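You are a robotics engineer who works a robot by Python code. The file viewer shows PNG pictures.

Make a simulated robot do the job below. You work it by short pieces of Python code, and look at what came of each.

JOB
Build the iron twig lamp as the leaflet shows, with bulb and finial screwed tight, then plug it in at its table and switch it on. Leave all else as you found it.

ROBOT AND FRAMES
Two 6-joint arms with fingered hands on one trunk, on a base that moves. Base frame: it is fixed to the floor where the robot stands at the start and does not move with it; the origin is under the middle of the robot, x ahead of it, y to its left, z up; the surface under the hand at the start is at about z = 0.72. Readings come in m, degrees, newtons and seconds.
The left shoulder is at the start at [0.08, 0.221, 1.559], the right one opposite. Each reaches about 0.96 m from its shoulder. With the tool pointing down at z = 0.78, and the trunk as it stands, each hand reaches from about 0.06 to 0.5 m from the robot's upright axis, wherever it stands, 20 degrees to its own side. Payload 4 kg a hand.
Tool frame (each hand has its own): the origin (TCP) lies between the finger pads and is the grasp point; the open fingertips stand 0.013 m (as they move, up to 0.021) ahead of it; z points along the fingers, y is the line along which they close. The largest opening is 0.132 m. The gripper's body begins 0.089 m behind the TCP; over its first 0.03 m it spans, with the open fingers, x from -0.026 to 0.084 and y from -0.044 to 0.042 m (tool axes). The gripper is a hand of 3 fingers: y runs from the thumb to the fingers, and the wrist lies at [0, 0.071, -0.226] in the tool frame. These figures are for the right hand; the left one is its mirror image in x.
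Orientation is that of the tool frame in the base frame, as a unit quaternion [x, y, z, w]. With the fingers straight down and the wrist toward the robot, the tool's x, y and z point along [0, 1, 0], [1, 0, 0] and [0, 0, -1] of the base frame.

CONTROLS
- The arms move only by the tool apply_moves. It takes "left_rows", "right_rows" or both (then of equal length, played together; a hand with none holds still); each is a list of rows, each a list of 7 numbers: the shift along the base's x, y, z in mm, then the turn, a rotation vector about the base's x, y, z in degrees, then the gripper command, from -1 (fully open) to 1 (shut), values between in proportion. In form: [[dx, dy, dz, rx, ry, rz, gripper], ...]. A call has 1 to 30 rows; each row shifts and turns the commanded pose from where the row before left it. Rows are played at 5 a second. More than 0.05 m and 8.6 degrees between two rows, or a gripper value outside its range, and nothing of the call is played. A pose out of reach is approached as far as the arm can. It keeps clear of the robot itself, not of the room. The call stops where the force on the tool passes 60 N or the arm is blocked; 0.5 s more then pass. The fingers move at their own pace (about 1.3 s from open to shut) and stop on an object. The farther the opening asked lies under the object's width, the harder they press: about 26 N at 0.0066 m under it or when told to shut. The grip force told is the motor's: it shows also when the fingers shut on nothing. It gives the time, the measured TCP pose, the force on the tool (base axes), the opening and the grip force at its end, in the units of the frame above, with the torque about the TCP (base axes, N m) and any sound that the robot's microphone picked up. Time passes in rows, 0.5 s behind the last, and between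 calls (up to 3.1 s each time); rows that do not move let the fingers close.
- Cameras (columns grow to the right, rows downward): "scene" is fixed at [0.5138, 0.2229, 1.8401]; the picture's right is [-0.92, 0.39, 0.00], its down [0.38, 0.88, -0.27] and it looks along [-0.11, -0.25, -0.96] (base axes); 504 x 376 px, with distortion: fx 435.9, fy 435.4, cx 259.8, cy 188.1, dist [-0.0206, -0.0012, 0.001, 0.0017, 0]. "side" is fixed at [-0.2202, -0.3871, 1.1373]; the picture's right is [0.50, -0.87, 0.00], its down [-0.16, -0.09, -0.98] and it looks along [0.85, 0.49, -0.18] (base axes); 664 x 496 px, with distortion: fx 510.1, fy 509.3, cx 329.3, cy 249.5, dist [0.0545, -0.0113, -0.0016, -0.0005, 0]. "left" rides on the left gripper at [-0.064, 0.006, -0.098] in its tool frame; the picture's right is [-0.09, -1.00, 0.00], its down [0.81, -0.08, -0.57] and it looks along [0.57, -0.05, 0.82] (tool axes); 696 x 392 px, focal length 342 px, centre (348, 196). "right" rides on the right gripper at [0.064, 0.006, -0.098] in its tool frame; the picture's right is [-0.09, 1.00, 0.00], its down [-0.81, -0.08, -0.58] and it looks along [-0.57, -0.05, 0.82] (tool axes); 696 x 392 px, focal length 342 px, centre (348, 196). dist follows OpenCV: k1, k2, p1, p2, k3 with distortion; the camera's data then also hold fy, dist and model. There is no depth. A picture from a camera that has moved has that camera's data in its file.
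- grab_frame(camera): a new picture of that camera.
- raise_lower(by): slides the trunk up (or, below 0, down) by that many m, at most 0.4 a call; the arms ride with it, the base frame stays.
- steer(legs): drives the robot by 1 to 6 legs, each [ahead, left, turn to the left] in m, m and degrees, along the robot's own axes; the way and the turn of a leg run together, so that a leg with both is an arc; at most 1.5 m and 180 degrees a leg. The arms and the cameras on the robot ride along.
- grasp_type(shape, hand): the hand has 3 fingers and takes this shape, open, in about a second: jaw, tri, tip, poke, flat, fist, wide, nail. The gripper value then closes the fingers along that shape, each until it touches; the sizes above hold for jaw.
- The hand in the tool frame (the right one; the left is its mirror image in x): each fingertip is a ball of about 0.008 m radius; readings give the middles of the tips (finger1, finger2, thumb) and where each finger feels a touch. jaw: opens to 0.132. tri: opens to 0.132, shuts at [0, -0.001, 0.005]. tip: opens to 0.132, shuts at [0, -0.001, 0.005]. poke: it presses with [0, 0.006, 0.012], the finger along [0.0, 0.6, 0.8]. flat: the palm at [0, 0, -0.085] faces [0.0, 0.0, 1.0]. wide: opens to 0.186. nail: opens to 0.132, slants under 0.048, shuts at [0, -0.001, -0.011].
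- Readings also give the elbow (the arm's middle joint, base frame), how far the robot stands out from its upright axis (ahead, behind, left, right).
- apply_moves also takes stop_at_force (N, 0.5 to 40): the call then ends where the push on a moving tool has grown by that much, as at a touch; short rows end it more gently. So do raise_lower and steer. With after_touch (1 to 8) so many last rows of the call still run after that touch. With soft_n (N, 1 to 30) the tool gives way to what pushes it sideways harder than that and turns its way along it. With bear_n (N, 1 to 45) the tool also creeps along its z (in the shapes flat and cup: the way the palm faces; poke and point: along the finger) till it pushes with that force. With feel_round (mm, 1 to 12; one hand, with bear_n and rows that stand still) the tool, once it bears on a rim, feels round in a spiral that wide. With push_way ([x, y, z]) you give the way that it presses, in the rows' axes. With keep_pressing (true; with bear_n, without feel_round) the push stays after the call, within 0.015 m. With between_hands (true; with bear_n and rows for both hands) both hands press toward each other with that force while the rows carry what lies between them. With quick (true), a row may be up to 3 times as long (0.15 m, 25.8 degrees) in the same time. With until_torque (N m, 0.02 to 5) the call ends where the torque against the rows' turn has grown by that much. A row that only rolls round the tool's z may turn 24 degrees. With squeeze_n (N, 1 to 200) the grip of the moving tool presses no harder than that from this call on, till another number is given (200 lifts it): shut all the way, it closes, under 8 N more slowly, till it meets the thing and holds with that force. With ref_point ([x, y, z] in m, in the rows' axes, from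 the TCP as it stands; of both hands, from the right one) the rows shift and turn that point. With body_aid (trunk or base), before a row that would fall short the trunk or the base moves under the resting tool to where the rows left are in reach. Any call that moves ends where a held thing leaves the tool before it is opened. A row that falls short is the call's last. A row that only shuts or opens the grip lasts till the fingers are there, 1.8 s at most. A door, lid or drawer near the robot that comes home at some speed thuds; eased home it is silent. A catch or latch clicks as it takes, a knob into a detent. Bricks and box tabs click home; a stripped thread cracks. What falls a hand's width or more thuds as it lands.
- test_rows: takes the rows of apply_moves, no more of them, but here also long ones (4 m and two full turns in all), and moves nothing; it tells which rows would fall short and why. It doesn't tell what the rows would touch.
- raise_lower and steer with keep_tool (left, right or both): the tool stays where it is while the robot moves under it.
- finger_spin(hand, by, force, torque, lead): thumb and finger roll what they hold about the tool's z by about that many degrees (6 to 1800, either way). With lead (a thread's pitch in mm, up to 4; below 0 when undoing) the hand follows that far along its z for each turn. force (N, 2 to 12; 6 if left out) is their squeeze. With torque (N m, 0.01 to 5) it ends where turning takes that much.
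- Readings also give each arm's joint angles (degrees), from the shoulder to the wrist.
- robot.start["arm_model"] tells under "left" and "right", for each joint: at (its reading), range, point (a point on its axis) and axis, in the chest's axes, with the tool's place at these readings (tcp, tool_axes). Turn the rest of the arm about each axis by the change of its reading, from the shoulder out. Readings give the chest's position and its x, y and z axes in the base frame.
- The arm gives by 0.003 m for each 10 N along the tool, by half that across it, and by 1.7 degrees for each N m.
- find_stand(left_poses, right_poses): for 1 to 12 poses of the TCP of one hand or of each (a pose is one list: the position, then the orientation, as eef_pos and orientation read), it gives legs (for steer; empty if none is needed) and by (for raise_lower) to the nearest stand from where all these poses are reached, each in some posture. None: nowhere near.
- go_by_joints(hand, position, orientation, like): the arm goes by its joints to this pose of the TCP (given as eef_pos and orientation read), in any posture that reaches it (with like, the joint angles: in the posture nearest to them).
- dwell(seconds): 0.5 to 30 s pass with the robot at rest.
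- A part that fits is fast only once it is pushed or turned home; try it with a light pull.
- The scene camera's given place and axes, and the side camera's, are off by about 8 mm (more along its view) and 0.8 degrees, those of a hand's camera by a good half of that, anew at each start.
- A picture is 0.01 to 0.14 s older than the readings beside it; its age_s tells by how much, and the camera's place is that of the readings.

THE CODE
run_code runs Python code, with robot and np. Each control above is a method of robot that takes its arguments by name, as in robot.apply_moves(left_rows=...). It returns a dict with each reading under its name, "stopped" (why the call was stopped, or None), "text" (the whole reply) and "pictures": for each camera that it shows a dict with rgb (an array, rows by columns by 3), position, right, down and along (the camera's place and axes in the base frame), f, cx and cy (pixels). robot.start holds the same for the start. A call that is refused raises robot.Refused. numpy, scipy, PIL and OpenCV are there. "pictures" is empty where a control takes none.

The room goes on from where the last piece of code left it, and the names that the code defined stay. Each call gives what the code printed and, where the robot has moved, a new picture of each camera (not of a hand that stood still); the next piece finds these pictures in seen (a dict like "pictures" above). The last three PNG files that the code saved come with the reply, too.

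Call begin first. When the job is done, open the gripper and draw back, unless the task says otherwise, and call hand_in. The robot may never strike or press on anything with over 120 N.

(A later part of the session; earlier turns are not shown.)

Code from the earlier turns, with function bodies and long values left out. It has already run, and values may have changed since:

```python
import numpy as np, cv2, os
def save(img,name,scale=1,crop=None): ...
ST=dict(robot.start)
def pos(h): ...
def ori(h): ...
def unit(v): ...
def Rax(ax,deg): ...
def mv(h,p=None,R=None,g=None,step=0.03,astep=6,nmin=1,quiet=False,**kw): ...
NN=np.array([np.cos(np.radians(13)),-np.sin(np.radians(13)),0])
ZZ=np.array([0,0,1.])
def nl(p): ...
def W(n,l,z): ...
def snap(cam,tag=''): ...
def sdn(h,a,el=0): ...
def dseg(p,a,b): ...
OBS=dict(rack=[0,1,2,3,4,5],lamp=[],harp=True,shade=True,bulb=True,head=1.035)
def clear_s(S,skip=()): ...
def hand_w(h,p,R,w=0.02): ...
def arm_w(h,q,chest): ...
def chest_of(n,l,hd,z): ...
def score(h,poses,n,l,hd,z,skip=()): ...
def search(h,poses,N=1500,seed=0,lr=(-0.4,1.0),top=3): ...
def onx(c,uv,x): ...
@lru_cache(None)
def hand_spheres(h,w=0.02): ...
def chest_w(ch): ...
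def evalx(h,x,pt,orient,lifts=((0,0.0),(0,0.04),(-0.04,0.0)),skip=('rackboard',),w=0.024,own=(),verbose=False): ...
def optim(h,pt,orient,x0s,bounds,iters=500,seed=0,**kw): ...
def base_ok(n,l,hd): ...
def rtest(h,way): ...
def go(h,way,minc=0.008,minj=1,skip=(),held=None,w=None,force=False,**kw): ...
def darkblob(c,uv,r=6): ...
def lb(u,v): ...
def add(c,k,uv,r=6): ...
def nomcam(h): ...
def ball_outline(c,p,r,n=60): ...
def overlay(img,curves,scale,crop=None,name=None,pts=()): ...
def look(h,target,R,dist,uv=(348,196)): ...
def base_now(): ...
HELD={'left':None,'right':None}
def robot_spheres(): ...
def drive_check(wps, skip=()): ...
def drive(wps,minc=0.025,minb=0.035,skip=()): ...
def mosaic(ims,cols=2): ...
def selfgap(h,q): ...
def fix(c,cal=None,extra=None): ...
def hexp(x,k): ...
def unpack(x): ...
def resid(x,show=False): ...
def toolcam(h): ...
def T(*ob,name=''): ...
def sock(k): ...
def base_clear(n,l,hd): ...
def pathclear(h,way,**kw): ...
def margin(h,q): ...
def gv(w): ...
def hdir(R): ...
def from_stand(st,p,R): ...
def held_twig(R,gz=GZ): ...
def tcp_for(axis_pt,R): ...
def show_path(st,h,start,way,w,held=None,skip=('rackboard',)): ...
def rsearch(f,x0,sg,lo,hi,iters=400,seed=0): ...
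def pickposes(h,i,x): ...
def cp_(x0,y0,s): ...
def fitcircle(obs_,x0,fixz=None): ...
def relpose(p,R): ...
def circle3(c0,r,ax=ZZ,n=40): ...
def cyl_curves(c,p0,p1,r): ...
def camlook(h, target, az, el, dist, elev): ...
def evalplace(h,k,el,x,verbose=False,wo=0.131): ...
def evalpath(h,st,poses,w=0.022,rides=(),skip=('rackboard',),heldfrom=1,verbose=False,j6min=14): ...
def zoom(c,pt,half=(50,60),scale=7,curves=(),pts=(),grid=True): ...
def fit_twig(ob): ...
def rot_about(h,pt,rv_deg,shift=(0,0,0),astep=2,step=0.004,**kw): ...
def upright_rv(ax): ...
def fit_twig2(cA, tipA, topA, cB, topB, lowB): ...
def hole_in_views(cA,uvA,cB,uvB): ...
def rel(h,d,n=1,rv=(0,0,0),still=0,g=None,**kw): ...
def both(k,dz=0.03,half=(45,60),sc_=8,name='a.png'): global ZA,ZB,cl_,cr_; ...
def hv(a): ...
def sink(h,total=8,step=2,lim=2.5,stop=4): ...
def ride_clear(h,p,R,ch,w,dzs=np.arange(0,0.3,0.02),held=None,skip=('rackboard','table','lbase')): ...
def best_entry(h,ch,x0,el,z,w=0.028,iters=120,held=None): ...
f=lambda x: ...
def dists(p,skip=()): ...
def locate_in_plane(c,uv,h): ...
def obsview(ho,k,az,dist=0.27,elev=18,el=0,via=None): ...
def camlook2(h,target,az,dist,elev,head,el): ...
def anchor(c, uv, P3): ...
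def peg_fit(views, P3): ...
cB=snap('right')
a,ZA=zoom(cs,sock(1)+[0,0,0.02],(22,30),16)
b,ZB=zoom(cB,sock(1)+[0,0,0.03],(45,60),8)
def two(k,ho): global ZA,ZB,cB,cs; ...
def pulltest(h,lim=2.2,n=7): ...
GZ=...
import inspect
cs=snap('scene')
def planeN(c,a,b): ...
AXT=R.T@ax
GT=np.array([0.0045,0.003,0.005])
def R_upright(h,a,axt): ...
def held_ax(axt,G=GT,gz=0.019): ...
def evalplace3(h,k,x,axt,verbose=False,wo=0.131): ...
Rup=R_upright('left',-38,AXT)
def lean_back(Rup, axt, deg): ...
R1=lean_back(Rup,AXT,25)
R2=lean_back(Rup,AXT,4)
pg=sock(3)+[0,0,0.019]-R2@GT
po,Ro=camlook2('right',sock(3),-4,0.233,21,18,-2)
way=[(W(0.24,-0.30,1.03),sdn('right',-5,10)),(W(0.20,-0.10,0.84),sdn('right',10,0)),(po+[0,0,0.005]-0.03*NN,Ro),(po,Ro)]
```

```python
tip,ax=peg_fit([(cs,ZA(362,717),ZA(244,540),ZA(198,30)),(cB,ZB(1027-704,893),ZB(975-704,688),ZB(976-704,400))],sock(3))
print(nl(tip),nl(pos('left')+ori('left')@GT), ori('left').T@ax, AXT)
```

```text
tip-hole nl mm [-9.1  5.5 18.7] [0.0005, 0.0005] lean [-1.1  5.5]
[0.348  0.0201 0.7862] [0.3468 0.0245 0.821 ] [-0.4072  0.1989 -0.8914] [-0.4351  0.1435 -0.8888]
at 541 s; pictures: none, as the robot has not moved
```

```python
rot_about('left',tip,upright_rv(ax),shift=sock(3)+[0,0,0.005]-tip,astep=1,step=0.003)
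print(ST['left_width'],ST['left_touch'])
two(3,'right')
```

```text
left pos [ 0.348  -0.0675  0.8143] F [0.4, 0.5, -0.9] T [0.0, 0.0, -0.03] w 0.0047 gf 6.5 q [-7.1, 19.9, 0.0, 71.8, 35.7, -94.9, 41.7] stopped: None
0.0047 [[-0.0066, 0.0063, -0.0007], [0.0077, 0.0076, 0.0056], [0.0024, -0.0032, 0.0039]]
crop origin 306 386 scale 16
crop origin 442 5 scale 8
at 542 s; pictures: scene, left, side, a.png
```

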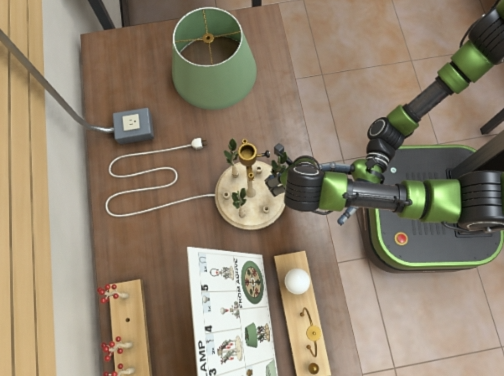

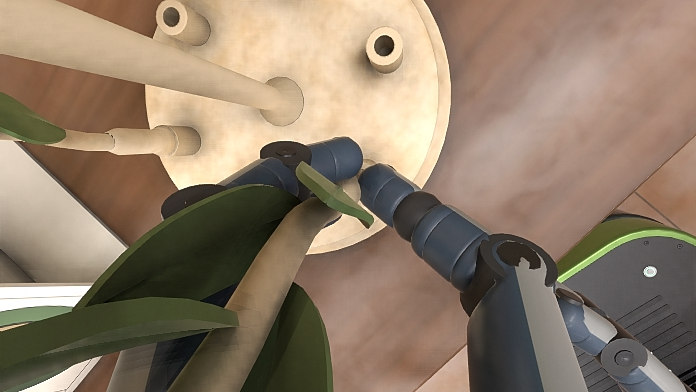

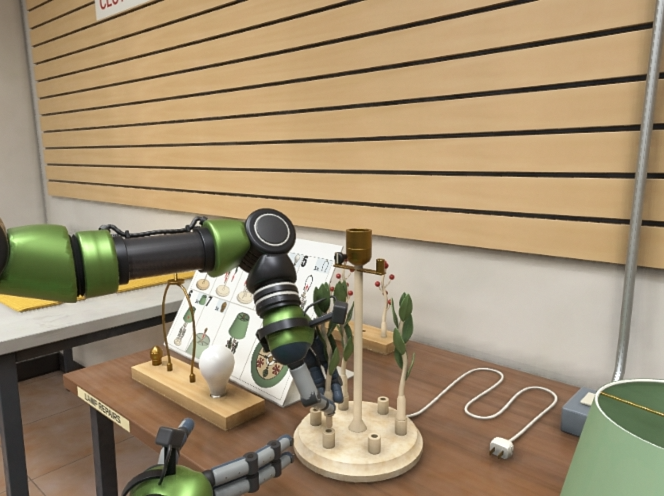

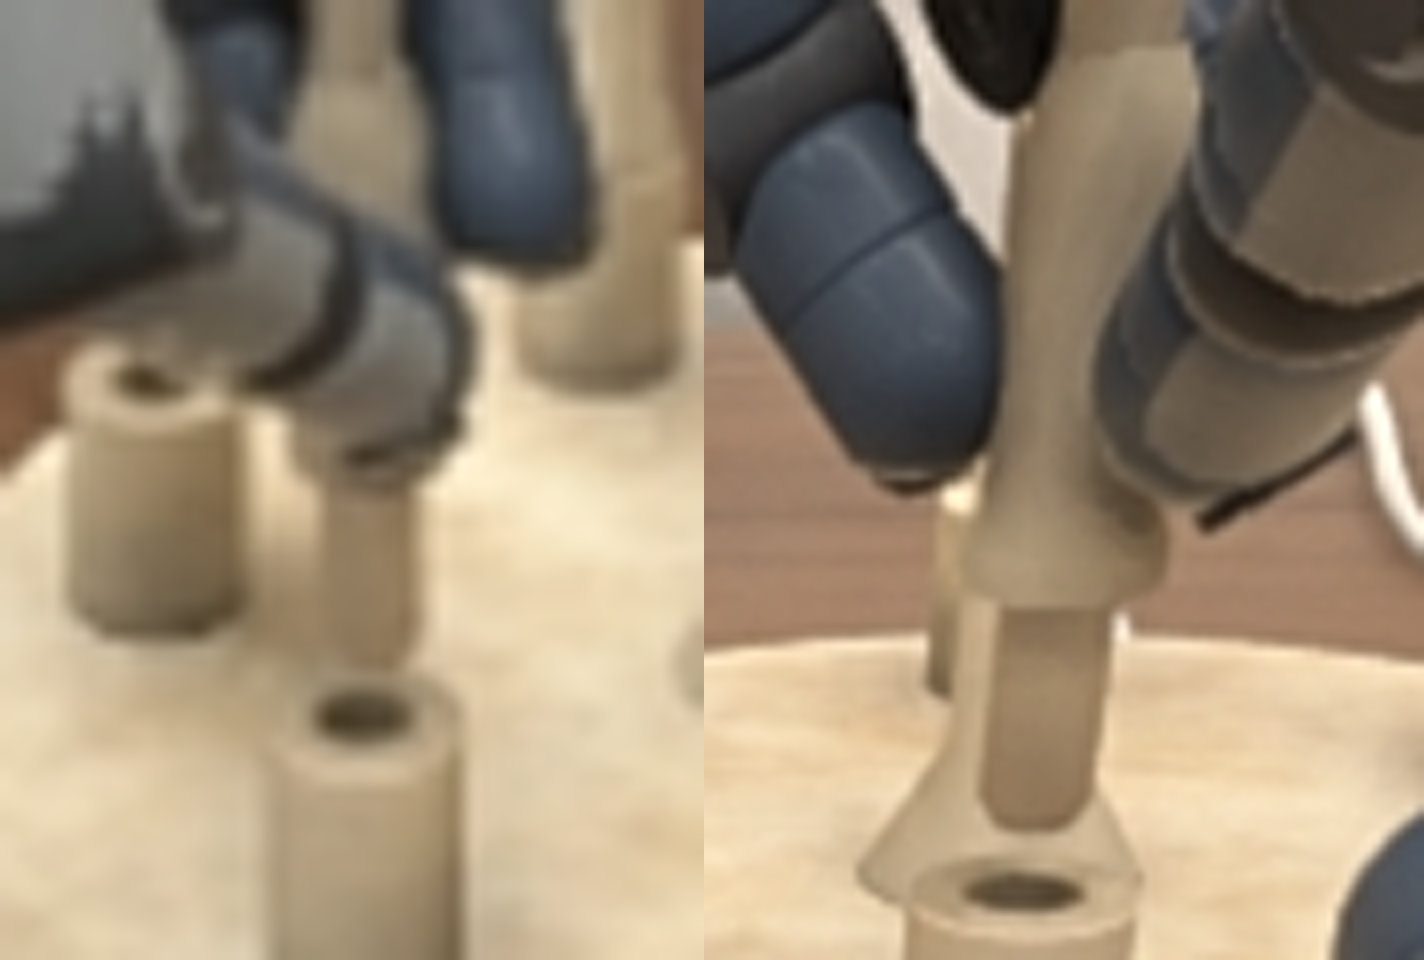

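```python
tip,ax=peg_fit([(cs,ZA(362,717),ZA(371,662),ZA(357,40)),(cB,ZB(1025-704,892),ZB(1033-704,818),ZB(1120-704,30))],sock(3))
d=sock(3)-tip; d[2]=0
rel('left',d*1000,2,quiet=True)
sink('left',total=16,step=2)
two(3,'right')
```

```text
tip-hole nl mm [ 1.  -0.1  5.3] [0.0005, 0.0005] lean [-1.1  0.6]
sank 2.5 [-0.02, 0.11, -0.48] None
sank 5.0 [-0.14, -0.45, -0.57] None
sank 6.8 [0.26, 0.63, -0.9] None
sank 9.2 [-0.42, -0.3, -0.86] None
sank 11.3 [-0.05, -0.27, -0.45] None
sank 13.5 [-0.08, -0.19, -0.28] None
sank 17.1 [0.19, 0.08, -0.46] None
sank 18.1 [0.38, -0.52, -0.38] None
crop origin 306 386 scale 16
crop origin 442 5 scale 8
at 553 s; pictures: scene, left, side, a.png
```

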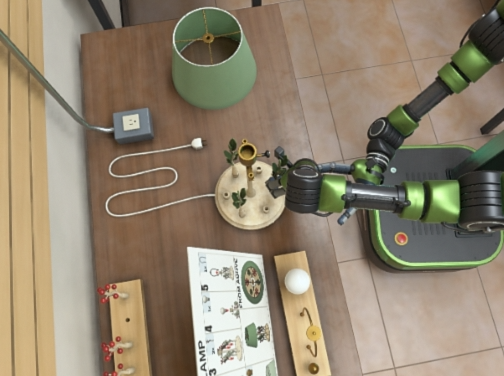

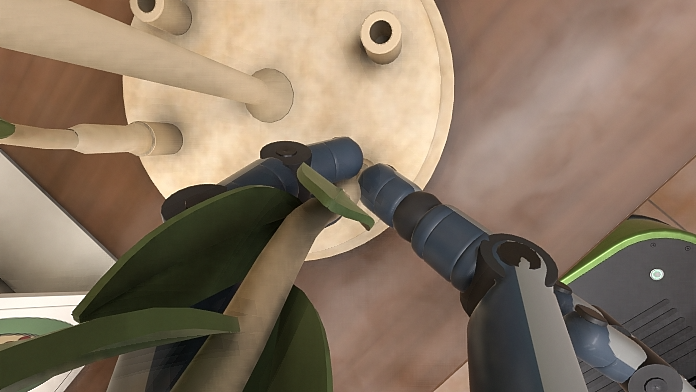

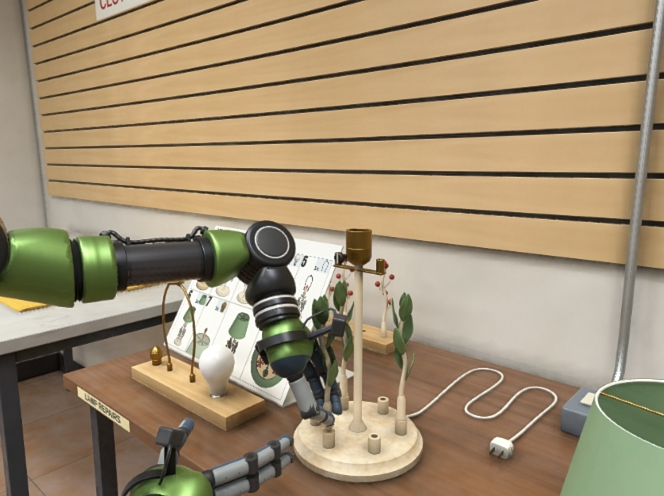

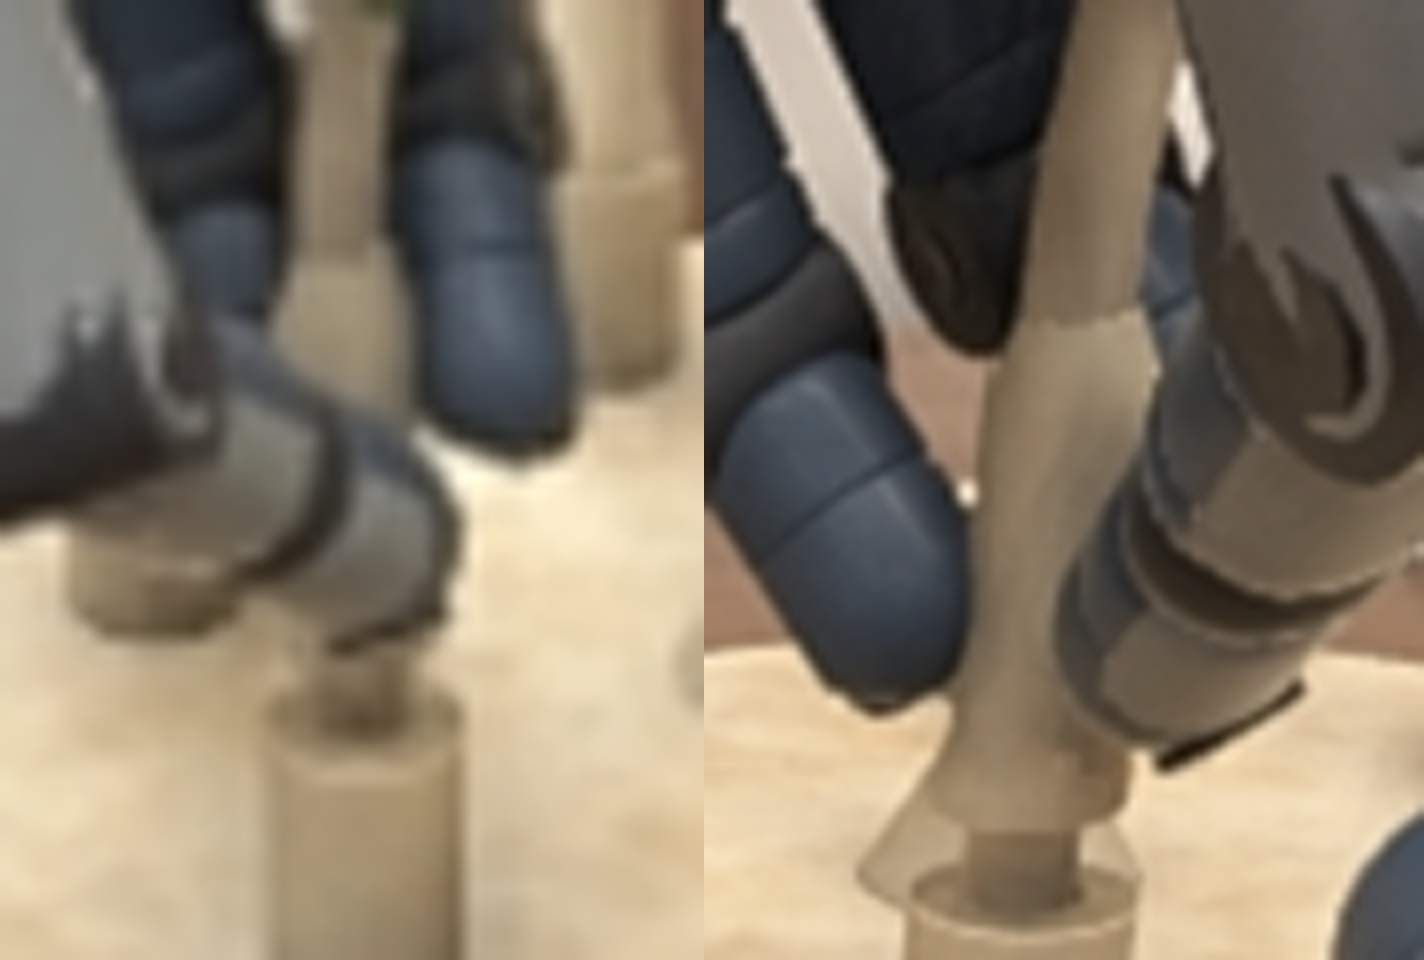

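```python
r=sink('left',total=12,step=1.5,lim=6,stop=9)
print(r.get('heard'))
two(3,'right')
```

```text
sank 0.8 [-0.2, 0.05, -0.35] None
sank 3.0 [-0.04, -0.14, -0.28] None
sank 4.0 [0.18, -0.24, -0.37] None
sank 5.4 [-0.29, -0.25, -0.08] None
sank 7.5 [0.16, -0.94, -0.33] None
sank 8.0 [0.2, -0.71, 2.11] None
sank 6.2 [0.58, -1.69, 4.46] None
sank 6.7 [0.66, -0.98, 8.15] None
None
crop origin 306 386 scale 16
crop origin 442 6 scale 8
at 563 s; pictures: scene, left, side, a.png
```

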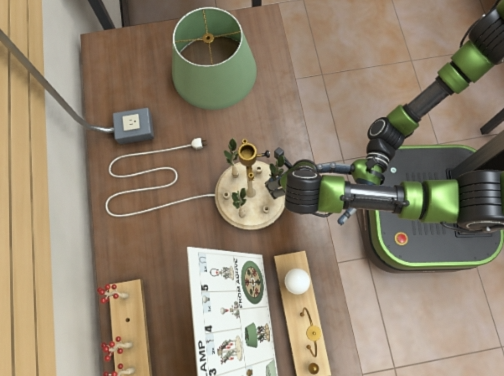

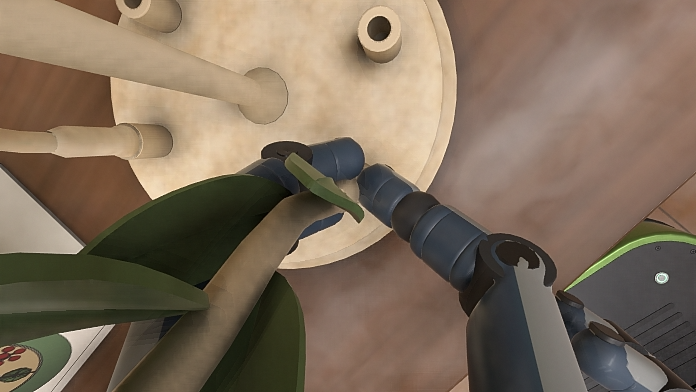

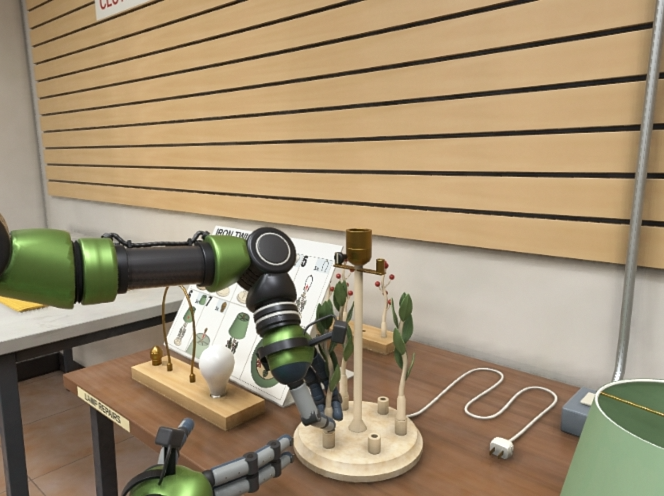

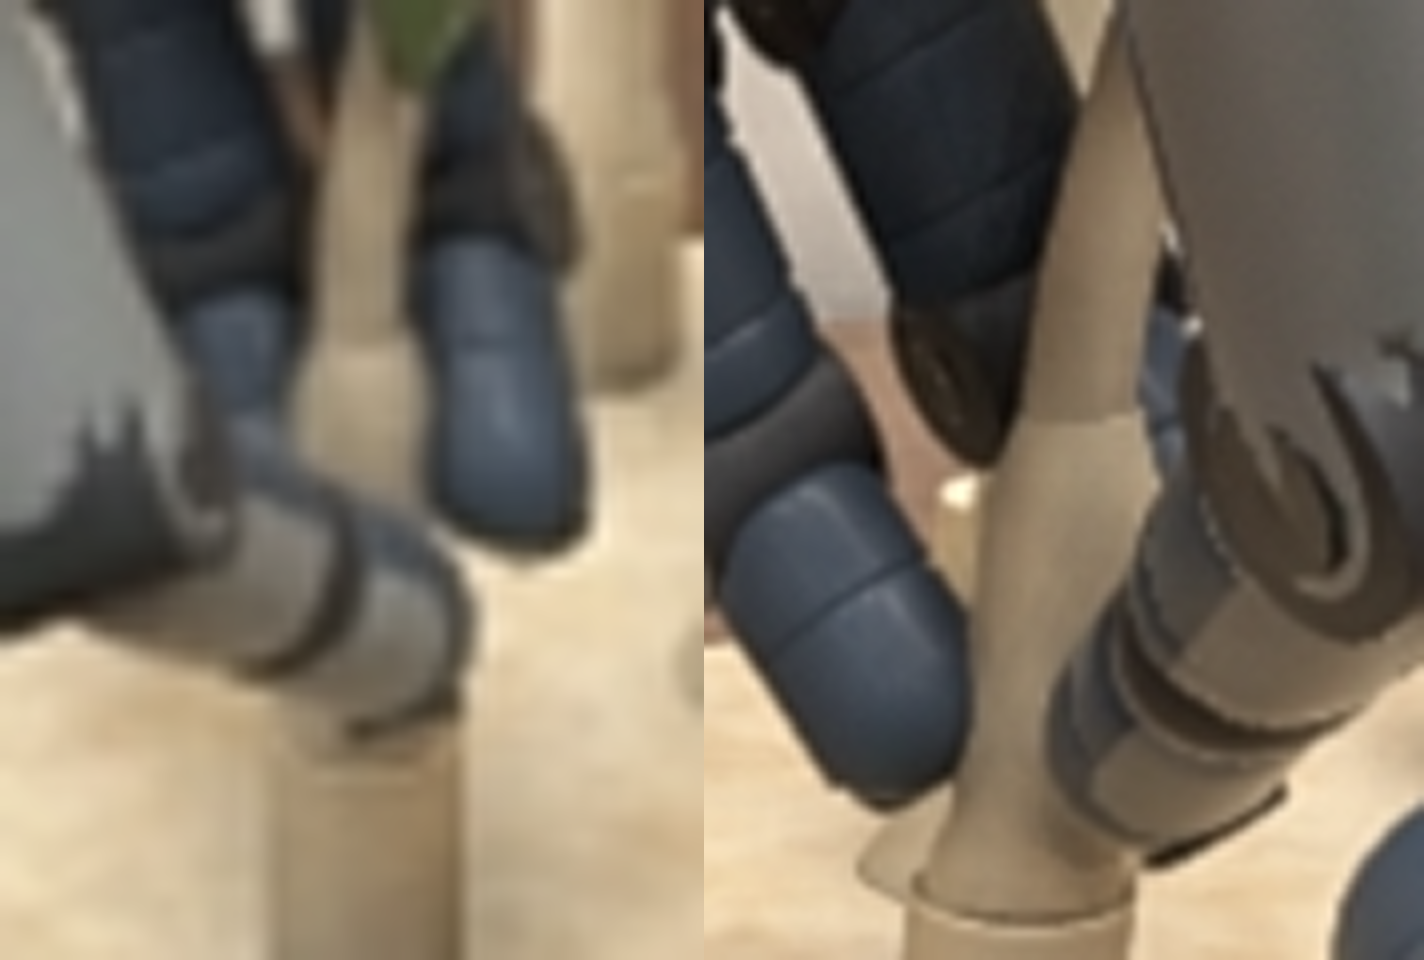

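```python
print(pulltest('left',lim=2.2,n=8))
two(3,'right')
R=ori('left');P=pos('left');yh=unit(R[:,1]*[1,1,0]);fh=np.cross(yh,ZZ)
print(nl(yh),nl(fh))
HELD['left']=None
pathclear('left',[(P-0.012*yh,R),(P-0.012*yh-0.04*fh+[0,0,0.01],R),(P-0.012*yh-0.09*fh+[0,0,0.03],R)],w=0.06)
```

```text
up 0.3 [1.38, -1.04, 5.16]
up 0.3 [1.69, -1.28, 4.86]
up 0.8 [2.48, -1.44, 1.49]
up 0.8 [2.79, -1.88, 0.08]
up 1.0 [3.09, -2.62, -1.67]
up 0.0 [2.47, -2.08, -3.14]
True
crop origin 306 386 scale 16
crop origin 442 5 scale 8
[0.82   0.5724 0.    ] [ 0.5724 -0.82    0.    ]
  -> [0.344 0.004 0.79 ] q [ -8.  20.   0.  68.  36. -91.  40.] jm 24 jump 1 | body 0.044 ('head', 11) | fing 0.009 ('other', 43) 
  -> [0.321 0.037 0.8  ] q [ -5.  14.   0.  78.  35. -96.  40.] jm 19 jump 3 | body 0.058 ('head', 11) | fing -0.007 ('other', 43) 
  -> [0.292 0.078 0.82 ] q [  -1.    8.    0.   89.   36. -103.   40.] jm 12 jump 3 | body 0.075 ('other', 5) | fing 0.004 ('other', 40)
at 569 s; pictures: scene, side, a.png
```

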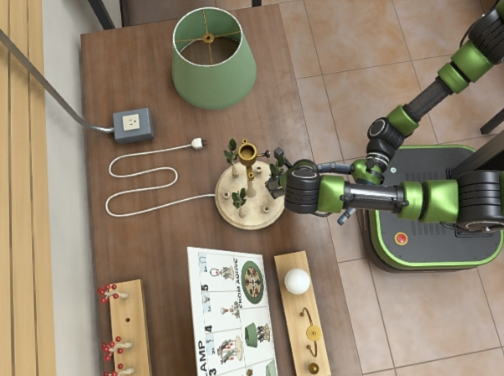

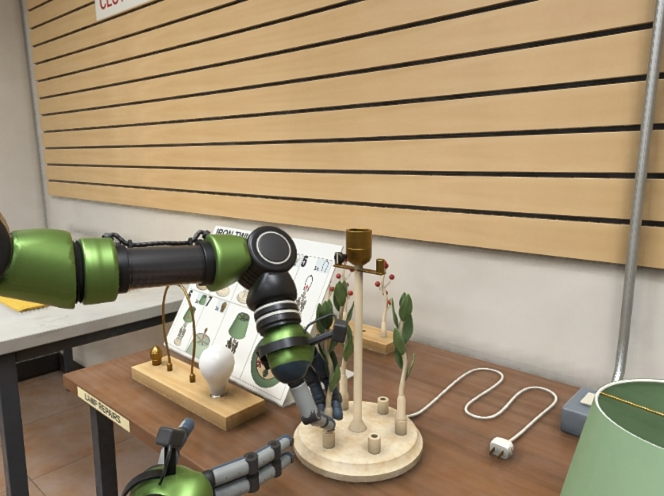

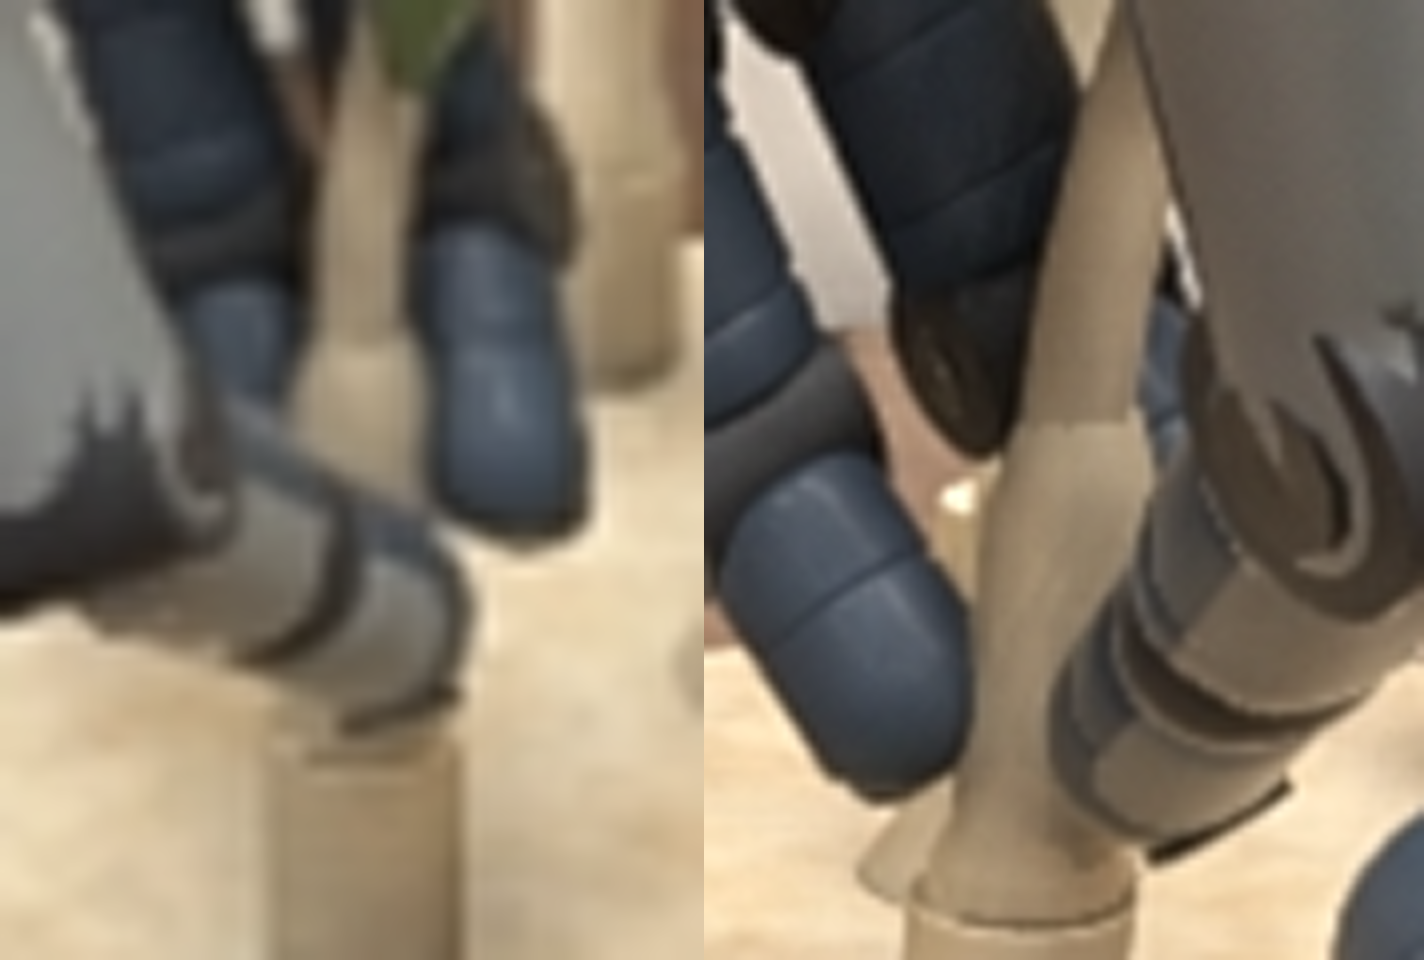

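```python
go('right',[(po+[0,0,0.005]-0.05*NN,Ro),(W(0.17,-0.12,0.84),sdn('right',10,0)),(W(0.24,-0.30,1.03),sdn('right',-5,10))],minc=0.012,step=0.025,astep=5)
rel('left',(0,0,0),1,g=gv(0.02),still=2,quiet=True)
rel('left',(0,0,0),1,g=gv(0.06),still=3)
r=mv('left',P-0.012*yh+[0,0,0.003],R,step=0.004,stop_at_force=4)
cl=snap('left')
```

```text
-> [0.184 0.066 0.795] q [-38.  -5.   0.  59. 138. -47. -59.] jm 22 jump 3 | body 0.099 ('table', 0) | fing 0.035 ('other', 0) 
  -> [ 0.17 -0.12  0.84] q [  2. -20.   0.  82. 105. -64. -31.] jm 7 jump 3 | body 0.136 ('table', 0) | fing 0.060 ('table', 18) 
  -> [ 0.24 -0.3   1.03] q [ 24. -13.   0. 117.  77. -71.  24.] jm 6 jump 3 | body 0.179 ('table', 0) | fing 0.108 ('other', 36) 
right pos [ 0.1663 -0.3444  1.0305] F [-0.6, 0.0, -0.6] T [-0.02, 0.0, -0.01] w 0.1318 gf 0.0 q [23.7, -14.0, 0.0, 118.0, 76.5, -70.3, 24.4] stopped: None
left pos [ 0.3479 -0.0676  0.7915] F [0.1, 0.1, -0.3] T [0.0, -0.02, 0.01] w 0.0597 gf 0.1 q [-7.1, 20.3, 0.0, 67.4, 35.5, -91.6, 39.3] stopped: None
left pos [ 0.335  -0.0727  0.7926] F [-0.4, 0.9, -0.3] T [-0.05, 0.01, -0.01] w 0.0602 gf 0.0 q [-8.2, 18.8, 0.0, 69.8, 35.7, -91.7, 40.8] stopped: None
at 579 s; pictures: scene, right, left, side
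```

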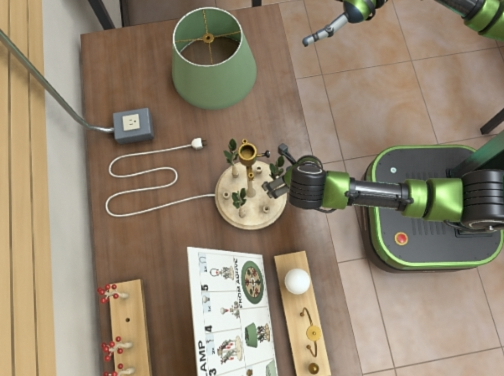

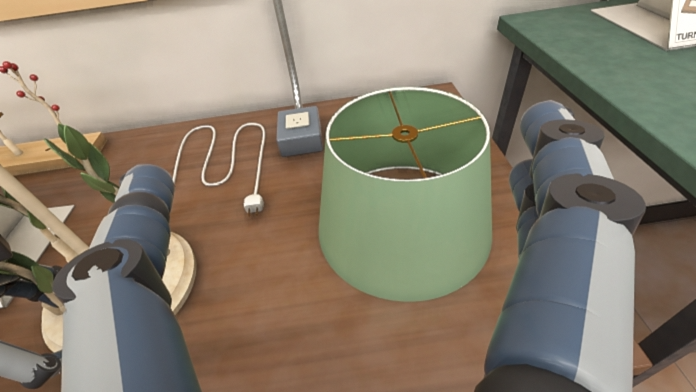

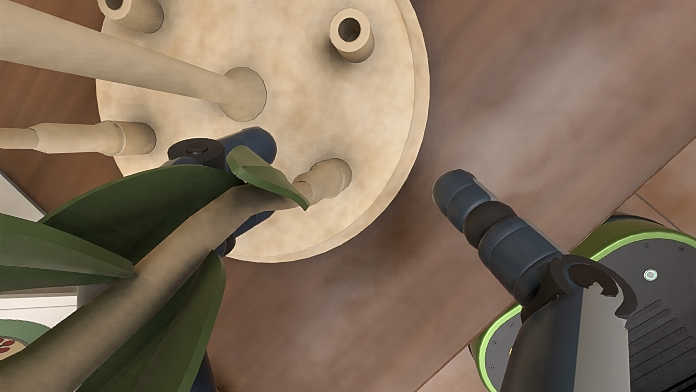

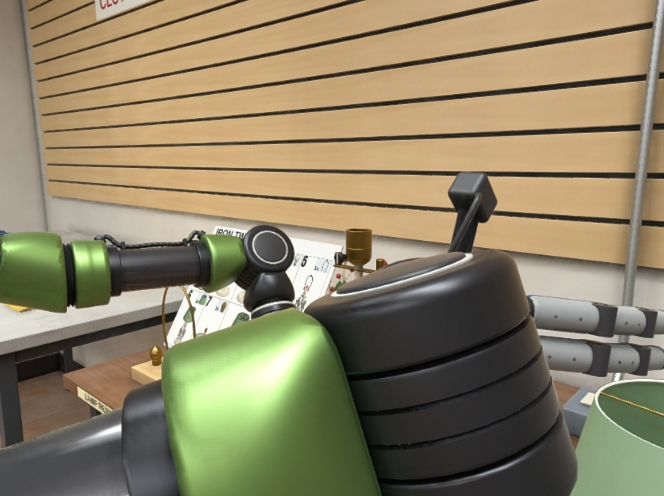

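```python
r=mv('left',P-0.015*yh-0.02*fh+[0,0,0.006],R,step=0.004,stop_at_force=4)
c1=snap('left')
if not r['stopped']:
    r=mv('left',P-0.02*yh-0.045*fh+[0,0,0.012],R,step=0.004,stop_at_force=4)
    c2=snap('left')
if not r['stopped']:
    r=mv('left',P-0.03*yh-0.10*fh+[0,0,0.03],R,step=0.006,stop_at_force=4)
save(np.hstack([c1['rgb'],c2['rgb']]),'a.png')
OBS['lamp']=[5,1,3]
```

```text
left pos [ 0.3263 -0.0549  0.796 ] F [0.4, 0.8, -0.4] T [0.04, 0.01, -0.02] w 0.0603 gf 0.0 q [-7.0, 16.3, 0.0, 74.2, 35.7, -94.3, 41.2] stopped: None
left pos [ 0.3121 -0.0347  0.8029] F [-0.7, -0.6, -0.2] T [0.03, 0.01, -0.02] w 0.0603 gf 0.0 q [-5.6, 12.1, 0.0, 80.8, 35.7, -96.8, 41.2] stopped: None
left pos [0.2811 0.0141 0.8202] F [0.2, -0.1, 0.2] T [0.02, 0.0, 0.01] w 0.0603 gf 0.1 q [-1.8, 4.4, 0.0, 93.4, 35.5, -103.1, 41.0] stopped: None
at 586 s; pictures: scene, left, side, a.png
```

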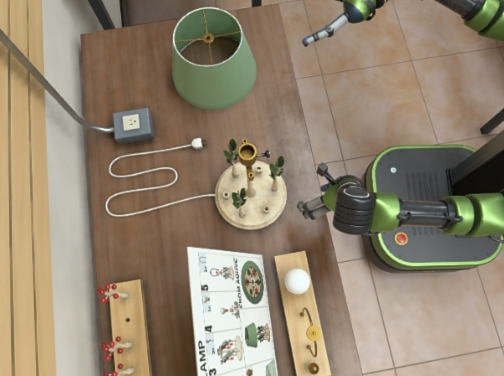

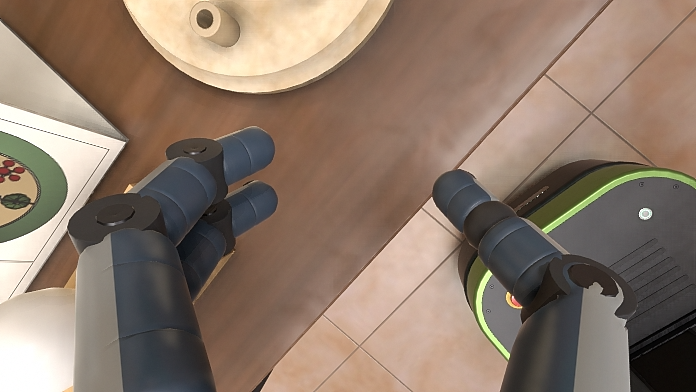

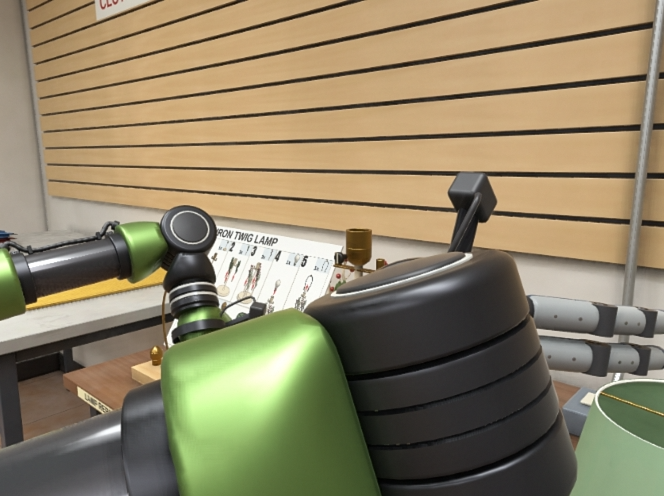

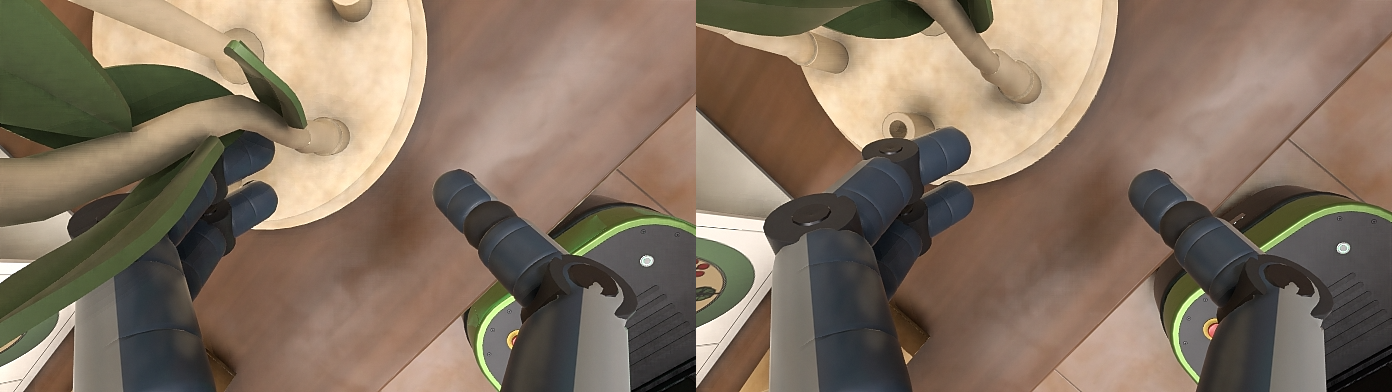

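```python
go('left',[(W(0.22,0.12,0.92),sdn('left',-25,35))],step=0.02,astep=4)
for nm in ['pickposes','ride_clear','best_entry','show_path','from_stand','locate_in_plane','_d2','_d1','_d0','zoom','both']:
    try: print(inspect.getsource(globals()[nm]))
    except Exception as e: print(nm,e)
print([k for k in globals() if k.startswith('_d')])
```

```text
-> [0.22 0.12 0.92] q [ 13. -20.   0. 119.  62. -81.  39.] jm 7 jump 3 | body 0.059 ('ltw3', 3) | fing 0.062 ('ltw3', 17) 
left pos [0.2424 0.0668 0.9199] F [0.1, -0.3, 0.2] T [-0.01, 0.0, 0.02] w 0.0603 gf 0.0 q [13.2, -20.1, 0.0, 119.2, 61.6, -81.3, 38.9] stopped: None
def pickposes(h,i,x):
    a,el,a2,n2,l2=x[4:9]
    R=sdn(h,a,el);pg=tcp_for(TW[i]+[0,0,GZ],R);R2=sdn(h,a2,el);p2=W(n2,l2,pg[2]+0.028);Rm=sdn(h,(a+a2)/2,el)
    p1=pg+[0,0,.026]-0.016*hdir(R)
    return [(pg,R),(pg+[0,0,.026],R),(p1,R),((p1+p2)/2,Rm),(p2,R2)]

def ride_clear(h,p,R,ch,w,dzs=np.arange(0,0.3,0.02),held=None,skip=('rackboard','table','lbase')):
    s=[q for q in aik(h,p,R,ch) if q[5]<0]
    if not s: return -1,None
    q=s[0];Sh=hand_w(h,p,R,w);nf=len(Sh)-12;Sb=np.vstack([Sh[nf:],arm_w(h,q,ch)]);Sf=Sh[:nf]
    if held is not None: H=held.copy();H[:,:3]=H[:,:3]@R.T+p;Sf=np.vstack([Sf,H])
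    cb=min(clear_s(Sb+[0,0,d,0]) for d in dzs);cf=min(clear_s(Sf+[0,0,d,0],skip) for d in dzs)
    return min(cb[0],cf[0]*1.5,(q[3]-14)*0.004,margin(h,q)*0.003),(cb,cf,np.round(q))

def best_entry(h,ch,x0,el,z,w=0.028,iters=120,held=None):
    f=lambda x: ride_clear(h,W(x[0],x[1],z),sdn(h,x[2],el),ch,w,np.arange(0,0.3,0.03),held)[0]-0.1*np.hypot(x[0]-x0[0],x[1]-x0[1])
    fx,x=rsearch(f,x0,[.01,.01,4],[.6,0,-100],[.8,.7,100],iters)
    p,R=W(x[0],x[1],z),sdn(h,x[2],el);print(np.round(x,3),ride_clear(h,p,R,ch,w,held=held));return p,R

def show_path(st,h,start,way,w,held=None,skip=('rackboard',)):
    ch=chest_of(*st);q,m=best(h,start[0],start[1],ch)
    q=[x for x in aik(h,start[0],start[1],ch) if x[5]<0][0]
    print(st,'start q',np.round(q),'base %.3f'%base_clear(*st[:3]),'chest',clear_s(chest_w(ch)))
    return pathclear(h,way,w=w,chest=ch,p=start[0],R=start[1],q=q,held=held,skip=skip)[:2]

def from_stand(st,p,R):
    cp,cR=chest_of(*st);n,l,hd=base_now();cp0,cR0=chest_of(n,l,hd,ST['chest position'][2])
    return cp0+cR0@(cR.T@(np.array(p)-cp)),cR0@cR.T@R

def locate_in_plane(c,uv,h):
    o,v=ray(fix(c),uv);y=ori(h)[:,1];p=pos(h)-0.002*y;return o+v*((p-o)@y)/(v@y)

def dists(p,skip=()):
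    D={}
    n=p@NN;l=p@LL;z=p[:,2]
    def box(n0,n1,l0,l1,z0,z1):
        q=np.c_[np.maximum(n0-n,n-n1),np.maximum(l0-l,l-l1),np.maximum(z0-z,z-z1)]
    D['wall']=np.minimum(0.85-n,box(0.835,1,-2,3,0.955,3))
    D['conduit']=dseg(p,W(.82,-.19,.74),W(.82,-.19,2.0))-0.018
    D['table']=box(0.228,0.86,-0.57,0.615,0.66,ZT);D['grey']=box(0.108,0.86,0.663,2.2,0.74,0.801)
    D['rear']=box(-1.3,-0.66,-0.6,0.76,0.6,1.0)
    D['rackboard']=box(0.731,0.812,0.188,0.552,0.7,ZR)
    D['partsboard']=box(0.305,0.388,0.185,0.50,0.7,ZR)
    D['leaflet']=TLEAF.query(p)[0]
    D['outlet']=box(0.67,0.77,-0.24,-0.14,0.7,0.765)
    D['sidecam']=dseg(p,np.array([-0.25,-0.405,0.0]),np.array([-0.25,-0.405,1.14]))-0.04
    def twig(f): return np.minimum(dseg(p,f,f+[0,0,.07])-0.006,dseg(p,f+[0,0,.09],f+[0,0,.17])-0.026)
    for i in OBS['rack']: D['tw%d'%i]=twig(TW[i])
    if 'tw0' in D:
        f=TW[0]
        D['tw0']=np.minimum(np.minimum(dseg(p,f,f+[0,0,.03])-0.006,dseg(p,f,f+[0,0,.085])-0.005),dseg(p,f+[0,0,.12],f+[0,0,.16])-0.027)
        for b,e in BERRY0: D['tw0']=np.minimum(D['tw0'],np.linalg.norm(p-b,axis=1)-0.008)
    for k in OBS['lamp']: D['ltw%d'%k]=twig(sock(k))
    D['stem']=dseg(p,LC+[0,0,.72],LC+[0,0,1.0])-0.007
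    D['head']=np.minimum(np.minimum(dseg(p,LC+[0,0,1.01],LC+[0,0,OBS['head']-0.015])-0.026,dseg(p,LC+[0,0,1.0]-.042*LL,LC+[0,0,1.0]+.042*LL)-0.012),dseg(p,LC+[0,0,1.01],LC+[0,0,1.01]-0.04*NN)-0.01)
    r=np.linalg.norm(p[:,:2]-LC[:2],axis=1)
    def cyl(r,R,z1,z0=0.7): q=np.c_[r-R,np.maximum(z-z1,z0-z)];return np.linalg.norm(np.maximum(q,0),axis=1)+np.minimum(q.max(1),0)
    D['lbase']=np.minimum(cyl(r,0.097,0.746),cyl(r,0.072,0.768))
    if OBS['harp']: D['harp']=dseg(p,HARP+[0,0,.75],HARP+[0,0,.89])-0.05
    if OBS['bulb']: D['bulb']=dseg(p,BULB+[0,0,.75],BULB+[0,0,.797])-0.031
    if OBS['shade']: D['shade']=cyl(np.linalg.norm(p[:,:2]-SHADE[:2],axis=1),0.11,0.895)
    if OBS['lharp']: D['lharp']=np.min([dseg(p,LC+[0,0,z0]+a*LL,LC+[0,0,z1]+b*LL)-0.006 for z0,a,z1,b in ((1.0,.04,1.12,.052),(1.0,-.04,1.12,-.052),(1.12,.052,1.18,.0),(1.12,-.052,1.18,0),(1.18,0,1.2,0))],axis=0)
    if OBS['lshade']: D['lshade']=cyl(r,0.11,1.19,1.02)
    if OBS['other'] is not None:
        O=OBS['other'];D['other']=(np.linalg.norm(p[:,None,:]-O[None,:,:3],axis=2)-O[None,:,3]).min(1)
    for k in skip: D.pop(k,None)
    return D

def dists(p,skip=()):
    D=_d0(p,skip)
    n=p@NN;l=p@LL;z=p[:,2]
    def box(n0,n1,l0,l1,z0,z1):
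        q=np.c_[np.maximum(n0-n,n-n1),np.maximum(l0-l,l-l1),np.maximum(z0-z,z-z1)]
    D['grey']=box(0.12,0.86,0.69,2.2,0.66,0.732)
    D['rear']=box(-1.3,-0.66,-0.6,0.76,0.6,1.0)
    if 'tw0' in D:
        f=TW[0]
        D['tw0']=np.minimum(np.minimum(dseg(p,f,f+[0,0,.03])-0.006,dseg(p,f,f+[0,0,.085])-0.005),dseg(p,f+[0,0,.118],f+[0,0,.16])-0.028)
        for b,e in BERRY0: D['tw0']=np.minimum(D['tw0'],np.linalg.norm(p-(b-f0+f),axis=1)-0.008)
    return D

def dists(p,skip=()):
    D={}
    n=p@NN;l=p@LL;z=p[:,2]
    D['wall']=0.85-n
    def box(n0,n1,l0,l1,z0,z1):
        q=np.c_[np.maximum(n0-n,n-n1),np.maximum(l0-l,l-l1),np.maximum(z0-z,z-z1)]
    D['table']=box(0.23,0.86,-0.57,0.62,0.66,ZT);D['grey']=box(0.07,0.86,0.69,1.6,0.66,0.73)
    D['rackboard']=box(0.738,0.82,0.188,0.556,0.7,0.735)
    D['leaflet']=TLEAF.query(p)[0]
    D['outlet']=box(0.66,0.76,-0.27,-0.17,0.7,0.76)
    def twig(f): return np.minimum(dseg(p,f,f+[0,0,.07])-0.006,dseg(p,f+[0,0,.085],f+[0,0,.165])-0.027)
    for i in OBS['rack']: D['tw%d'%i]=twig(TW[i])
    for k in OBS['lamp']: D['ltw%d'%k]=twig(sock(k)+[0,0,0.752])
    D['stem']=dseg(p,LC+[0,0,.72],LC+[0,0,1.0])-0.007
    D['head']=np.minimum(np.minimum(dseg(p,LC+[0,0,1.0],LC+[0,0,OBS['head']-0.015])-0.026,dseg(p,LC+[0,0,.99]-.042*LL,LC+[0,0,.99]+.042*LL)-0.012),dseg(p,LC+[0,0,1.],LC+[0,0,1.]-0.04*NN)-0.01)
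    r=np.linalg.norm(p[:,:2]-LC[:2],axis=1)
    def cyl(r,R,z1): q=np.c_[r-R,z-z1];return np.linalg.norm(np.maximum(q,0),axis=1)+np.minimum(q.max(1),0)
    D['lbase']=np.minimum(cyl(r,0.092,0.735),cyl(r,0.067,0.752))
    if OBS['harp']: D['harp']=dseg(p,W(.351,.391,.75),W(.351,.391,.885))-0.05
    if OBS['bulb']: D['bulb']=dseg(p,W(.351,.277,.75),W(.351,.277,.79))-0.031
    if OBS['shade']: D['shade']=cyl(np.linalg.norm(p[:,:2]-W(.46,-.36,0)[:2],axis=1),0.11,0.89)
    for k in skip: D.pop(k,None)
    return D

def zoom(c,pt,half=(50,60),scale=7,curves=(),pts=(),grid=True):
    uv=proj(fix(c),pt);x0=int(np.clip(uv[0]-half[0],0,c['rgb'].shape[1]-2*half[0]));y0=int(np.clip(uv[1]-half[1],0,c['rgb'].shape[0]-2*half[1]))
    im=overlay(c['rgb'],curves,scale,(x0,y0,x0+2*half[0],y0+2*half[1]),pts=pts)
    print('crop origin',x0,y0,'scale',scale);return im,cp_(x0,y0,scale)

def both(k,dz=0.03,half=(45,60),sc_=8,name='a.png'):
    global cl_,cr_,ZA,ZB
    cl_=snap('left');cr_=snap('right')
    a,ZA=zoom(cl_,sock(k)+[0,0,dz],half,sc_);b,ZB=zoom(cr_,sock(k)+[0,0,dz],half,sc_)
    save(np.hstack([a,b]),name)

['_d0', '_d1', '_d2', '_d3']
at 588 s; pictures: scene, left, side
```

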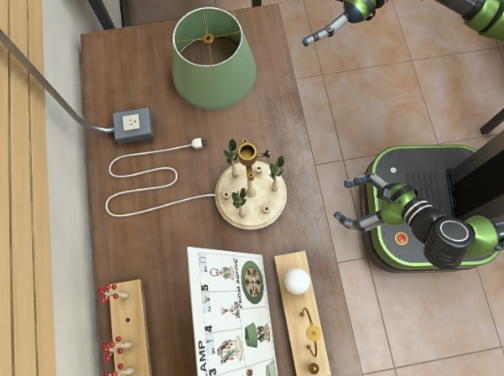

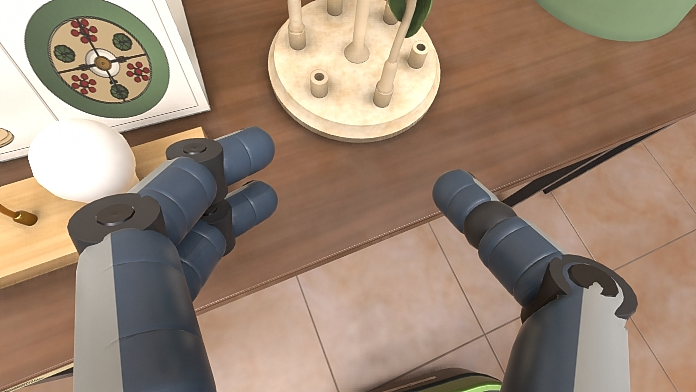

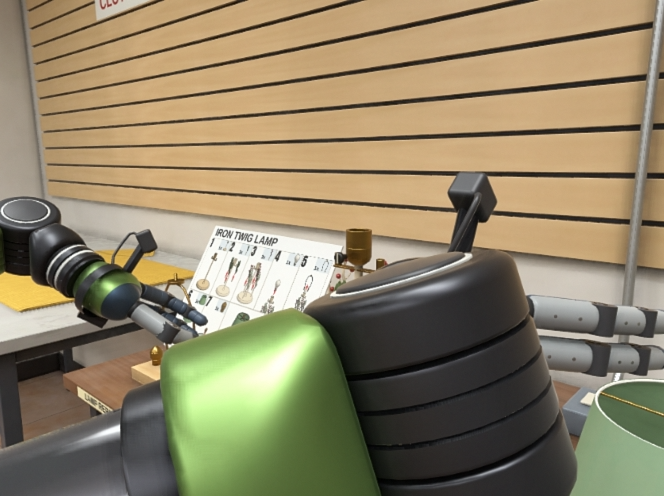

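```python
def evp(h,k,el,x,verbose=False,w=0.03):
    st=x[:4];a=x[4]
    R=sdn(h,a,el);pg=tcp_for(sock(k)+[0,0,GZ],R)
    return evalpath(h,st,[(pg,R),(pg+[0,0,.03],R),(pg-0.05*hdir(R)+[0,0,.03],R)],w=w,skip=('lbase',),heldfrom=0,verbose=verbose,j6min=20)
RES={}
for el in (8,28,50,63):
    bb=None
    for seed,x0 in enumerate([[0.1,-0.2,45,1.3,130],[0.05,-0.35,20,1.3,130],[0.12,-0.1,60,1.35,140]]):
        fx,x=rsearch(lambda x:evp('right',0,el,x),x0,[.03,.04,8,.03,8],[-0.4,-0.6,-30,1.15,90],[0.2,0.5,130,1.55,200],iters=250,seed=seed)
        if bb is None or fx>bb[0]: bb=(fx,x)
    RES[el]=bb;print('el',el,round(bb[0],4),np.round(bb[1],3));evp('right',0,el,bb[1],True)
```

```text
el 8 -0.0252 [ 0.015 -0.092 31.78   1.432 94.714]
    [0.485 0.01  0.789] 0 q [  27.   24.    0.   17.   54. -110.  -53.] fing -0.009 ltw5 body 0.014 ('ltw5', 3) held 0.019 ('ltw1', 11)
    [0.485 0.01  0.819] 0 q [  27.   12.    0.   43.   59. -118.  -39.] fing -0.009 ltw5 body 0.014 ('ltw5', 3) held 0.019 ('ltw1', 9)
    [ 0.489 -0.039  0.819] 0 q [  34.   13.    0.   42.   53. -123.  -43.] fing -0.008 ltw5 body 0.005 ('shade', 34) held -0.009 ('ltw5', 9)
el 28 -0.0287 [  0.09   -0.249  27.039   1.38  133.746]
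    [0.488 0.012 0.791] 0 q [ -11.   39.    0.   19.   42. -114.  -34.] fing -0.001 ltw5 body 0.033 ('ltw5', 3) held 0.019 ('ltw1', 14)
    [0.488 0.012 0.821] 0 q [ -11.   30.    0.   40.   47. -123.  -24.] fing -0.011 ltw5 body 0.033 ('ltw5', 3) held 0.019 ('ltw1', 9)
    [ 0.522 -0.024  0.821] 0 q [  -6.   33.    0.   36.   42. -125.  -29.] fing 0.023 ltw5 body 0.060 ('conduit', 11) held 0.024 ('ltw5', 9)
el 50 -0.0037 [  0.138  -0.052  18.307   1.508 170.527]
    [0.488 0.015 0.792] 0 q [ -21.   31.    0.   20.   -3. -105.  -55.] fing 0.021 ltw5 body 0.025 ('ltw1', 3) held 0.019 ('ltw1', 11)
    [0.488 0.015 0.822] 0 q [ -21.   22.    0.   42.   -3. -118.  -56.] fing 0.009 ltw5 body 0.025 ('ltw1', 3) held 0.019 ('ltw1', 9)
    [0.537 0.006 0.822] 0 q [ -17.   37.    0.   15.   -7. -106.  -59.] fing 0.052 ltw5 body 0.064 ('ltw5', 3) held 0.049 ('ltw5', 9)
el 63 -0.0546 [ -0.048  -0.353  40.454   1.239 149.054]
    [0.487 0.014 0.793] 0 q [  -7.   59.    0.   22.   15. -127.  -18.] fing -0.003 ltw5 body 0.003 ('ltw1', 3) held 0.019 ('ltw1', 11)
    [0.487 0.014 0.823] 0 q [  -7.   56.    0.   34.   17. -134.  -15.] fing -0.019 ltw5 body 0.004 ('ltw1', 3) held 0.019 ('ltw1', 11)
    [ 0.529 -0.012  0.823] 0 q [  -3.   63.    0.   19.   12. -128.  -23.] fing 0.028 ltw5 body 0.032 ('ltw5', 3) held 0.035 ('ltw5', 9)
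at 588 s; pictures: none, as the robot has not moved
```

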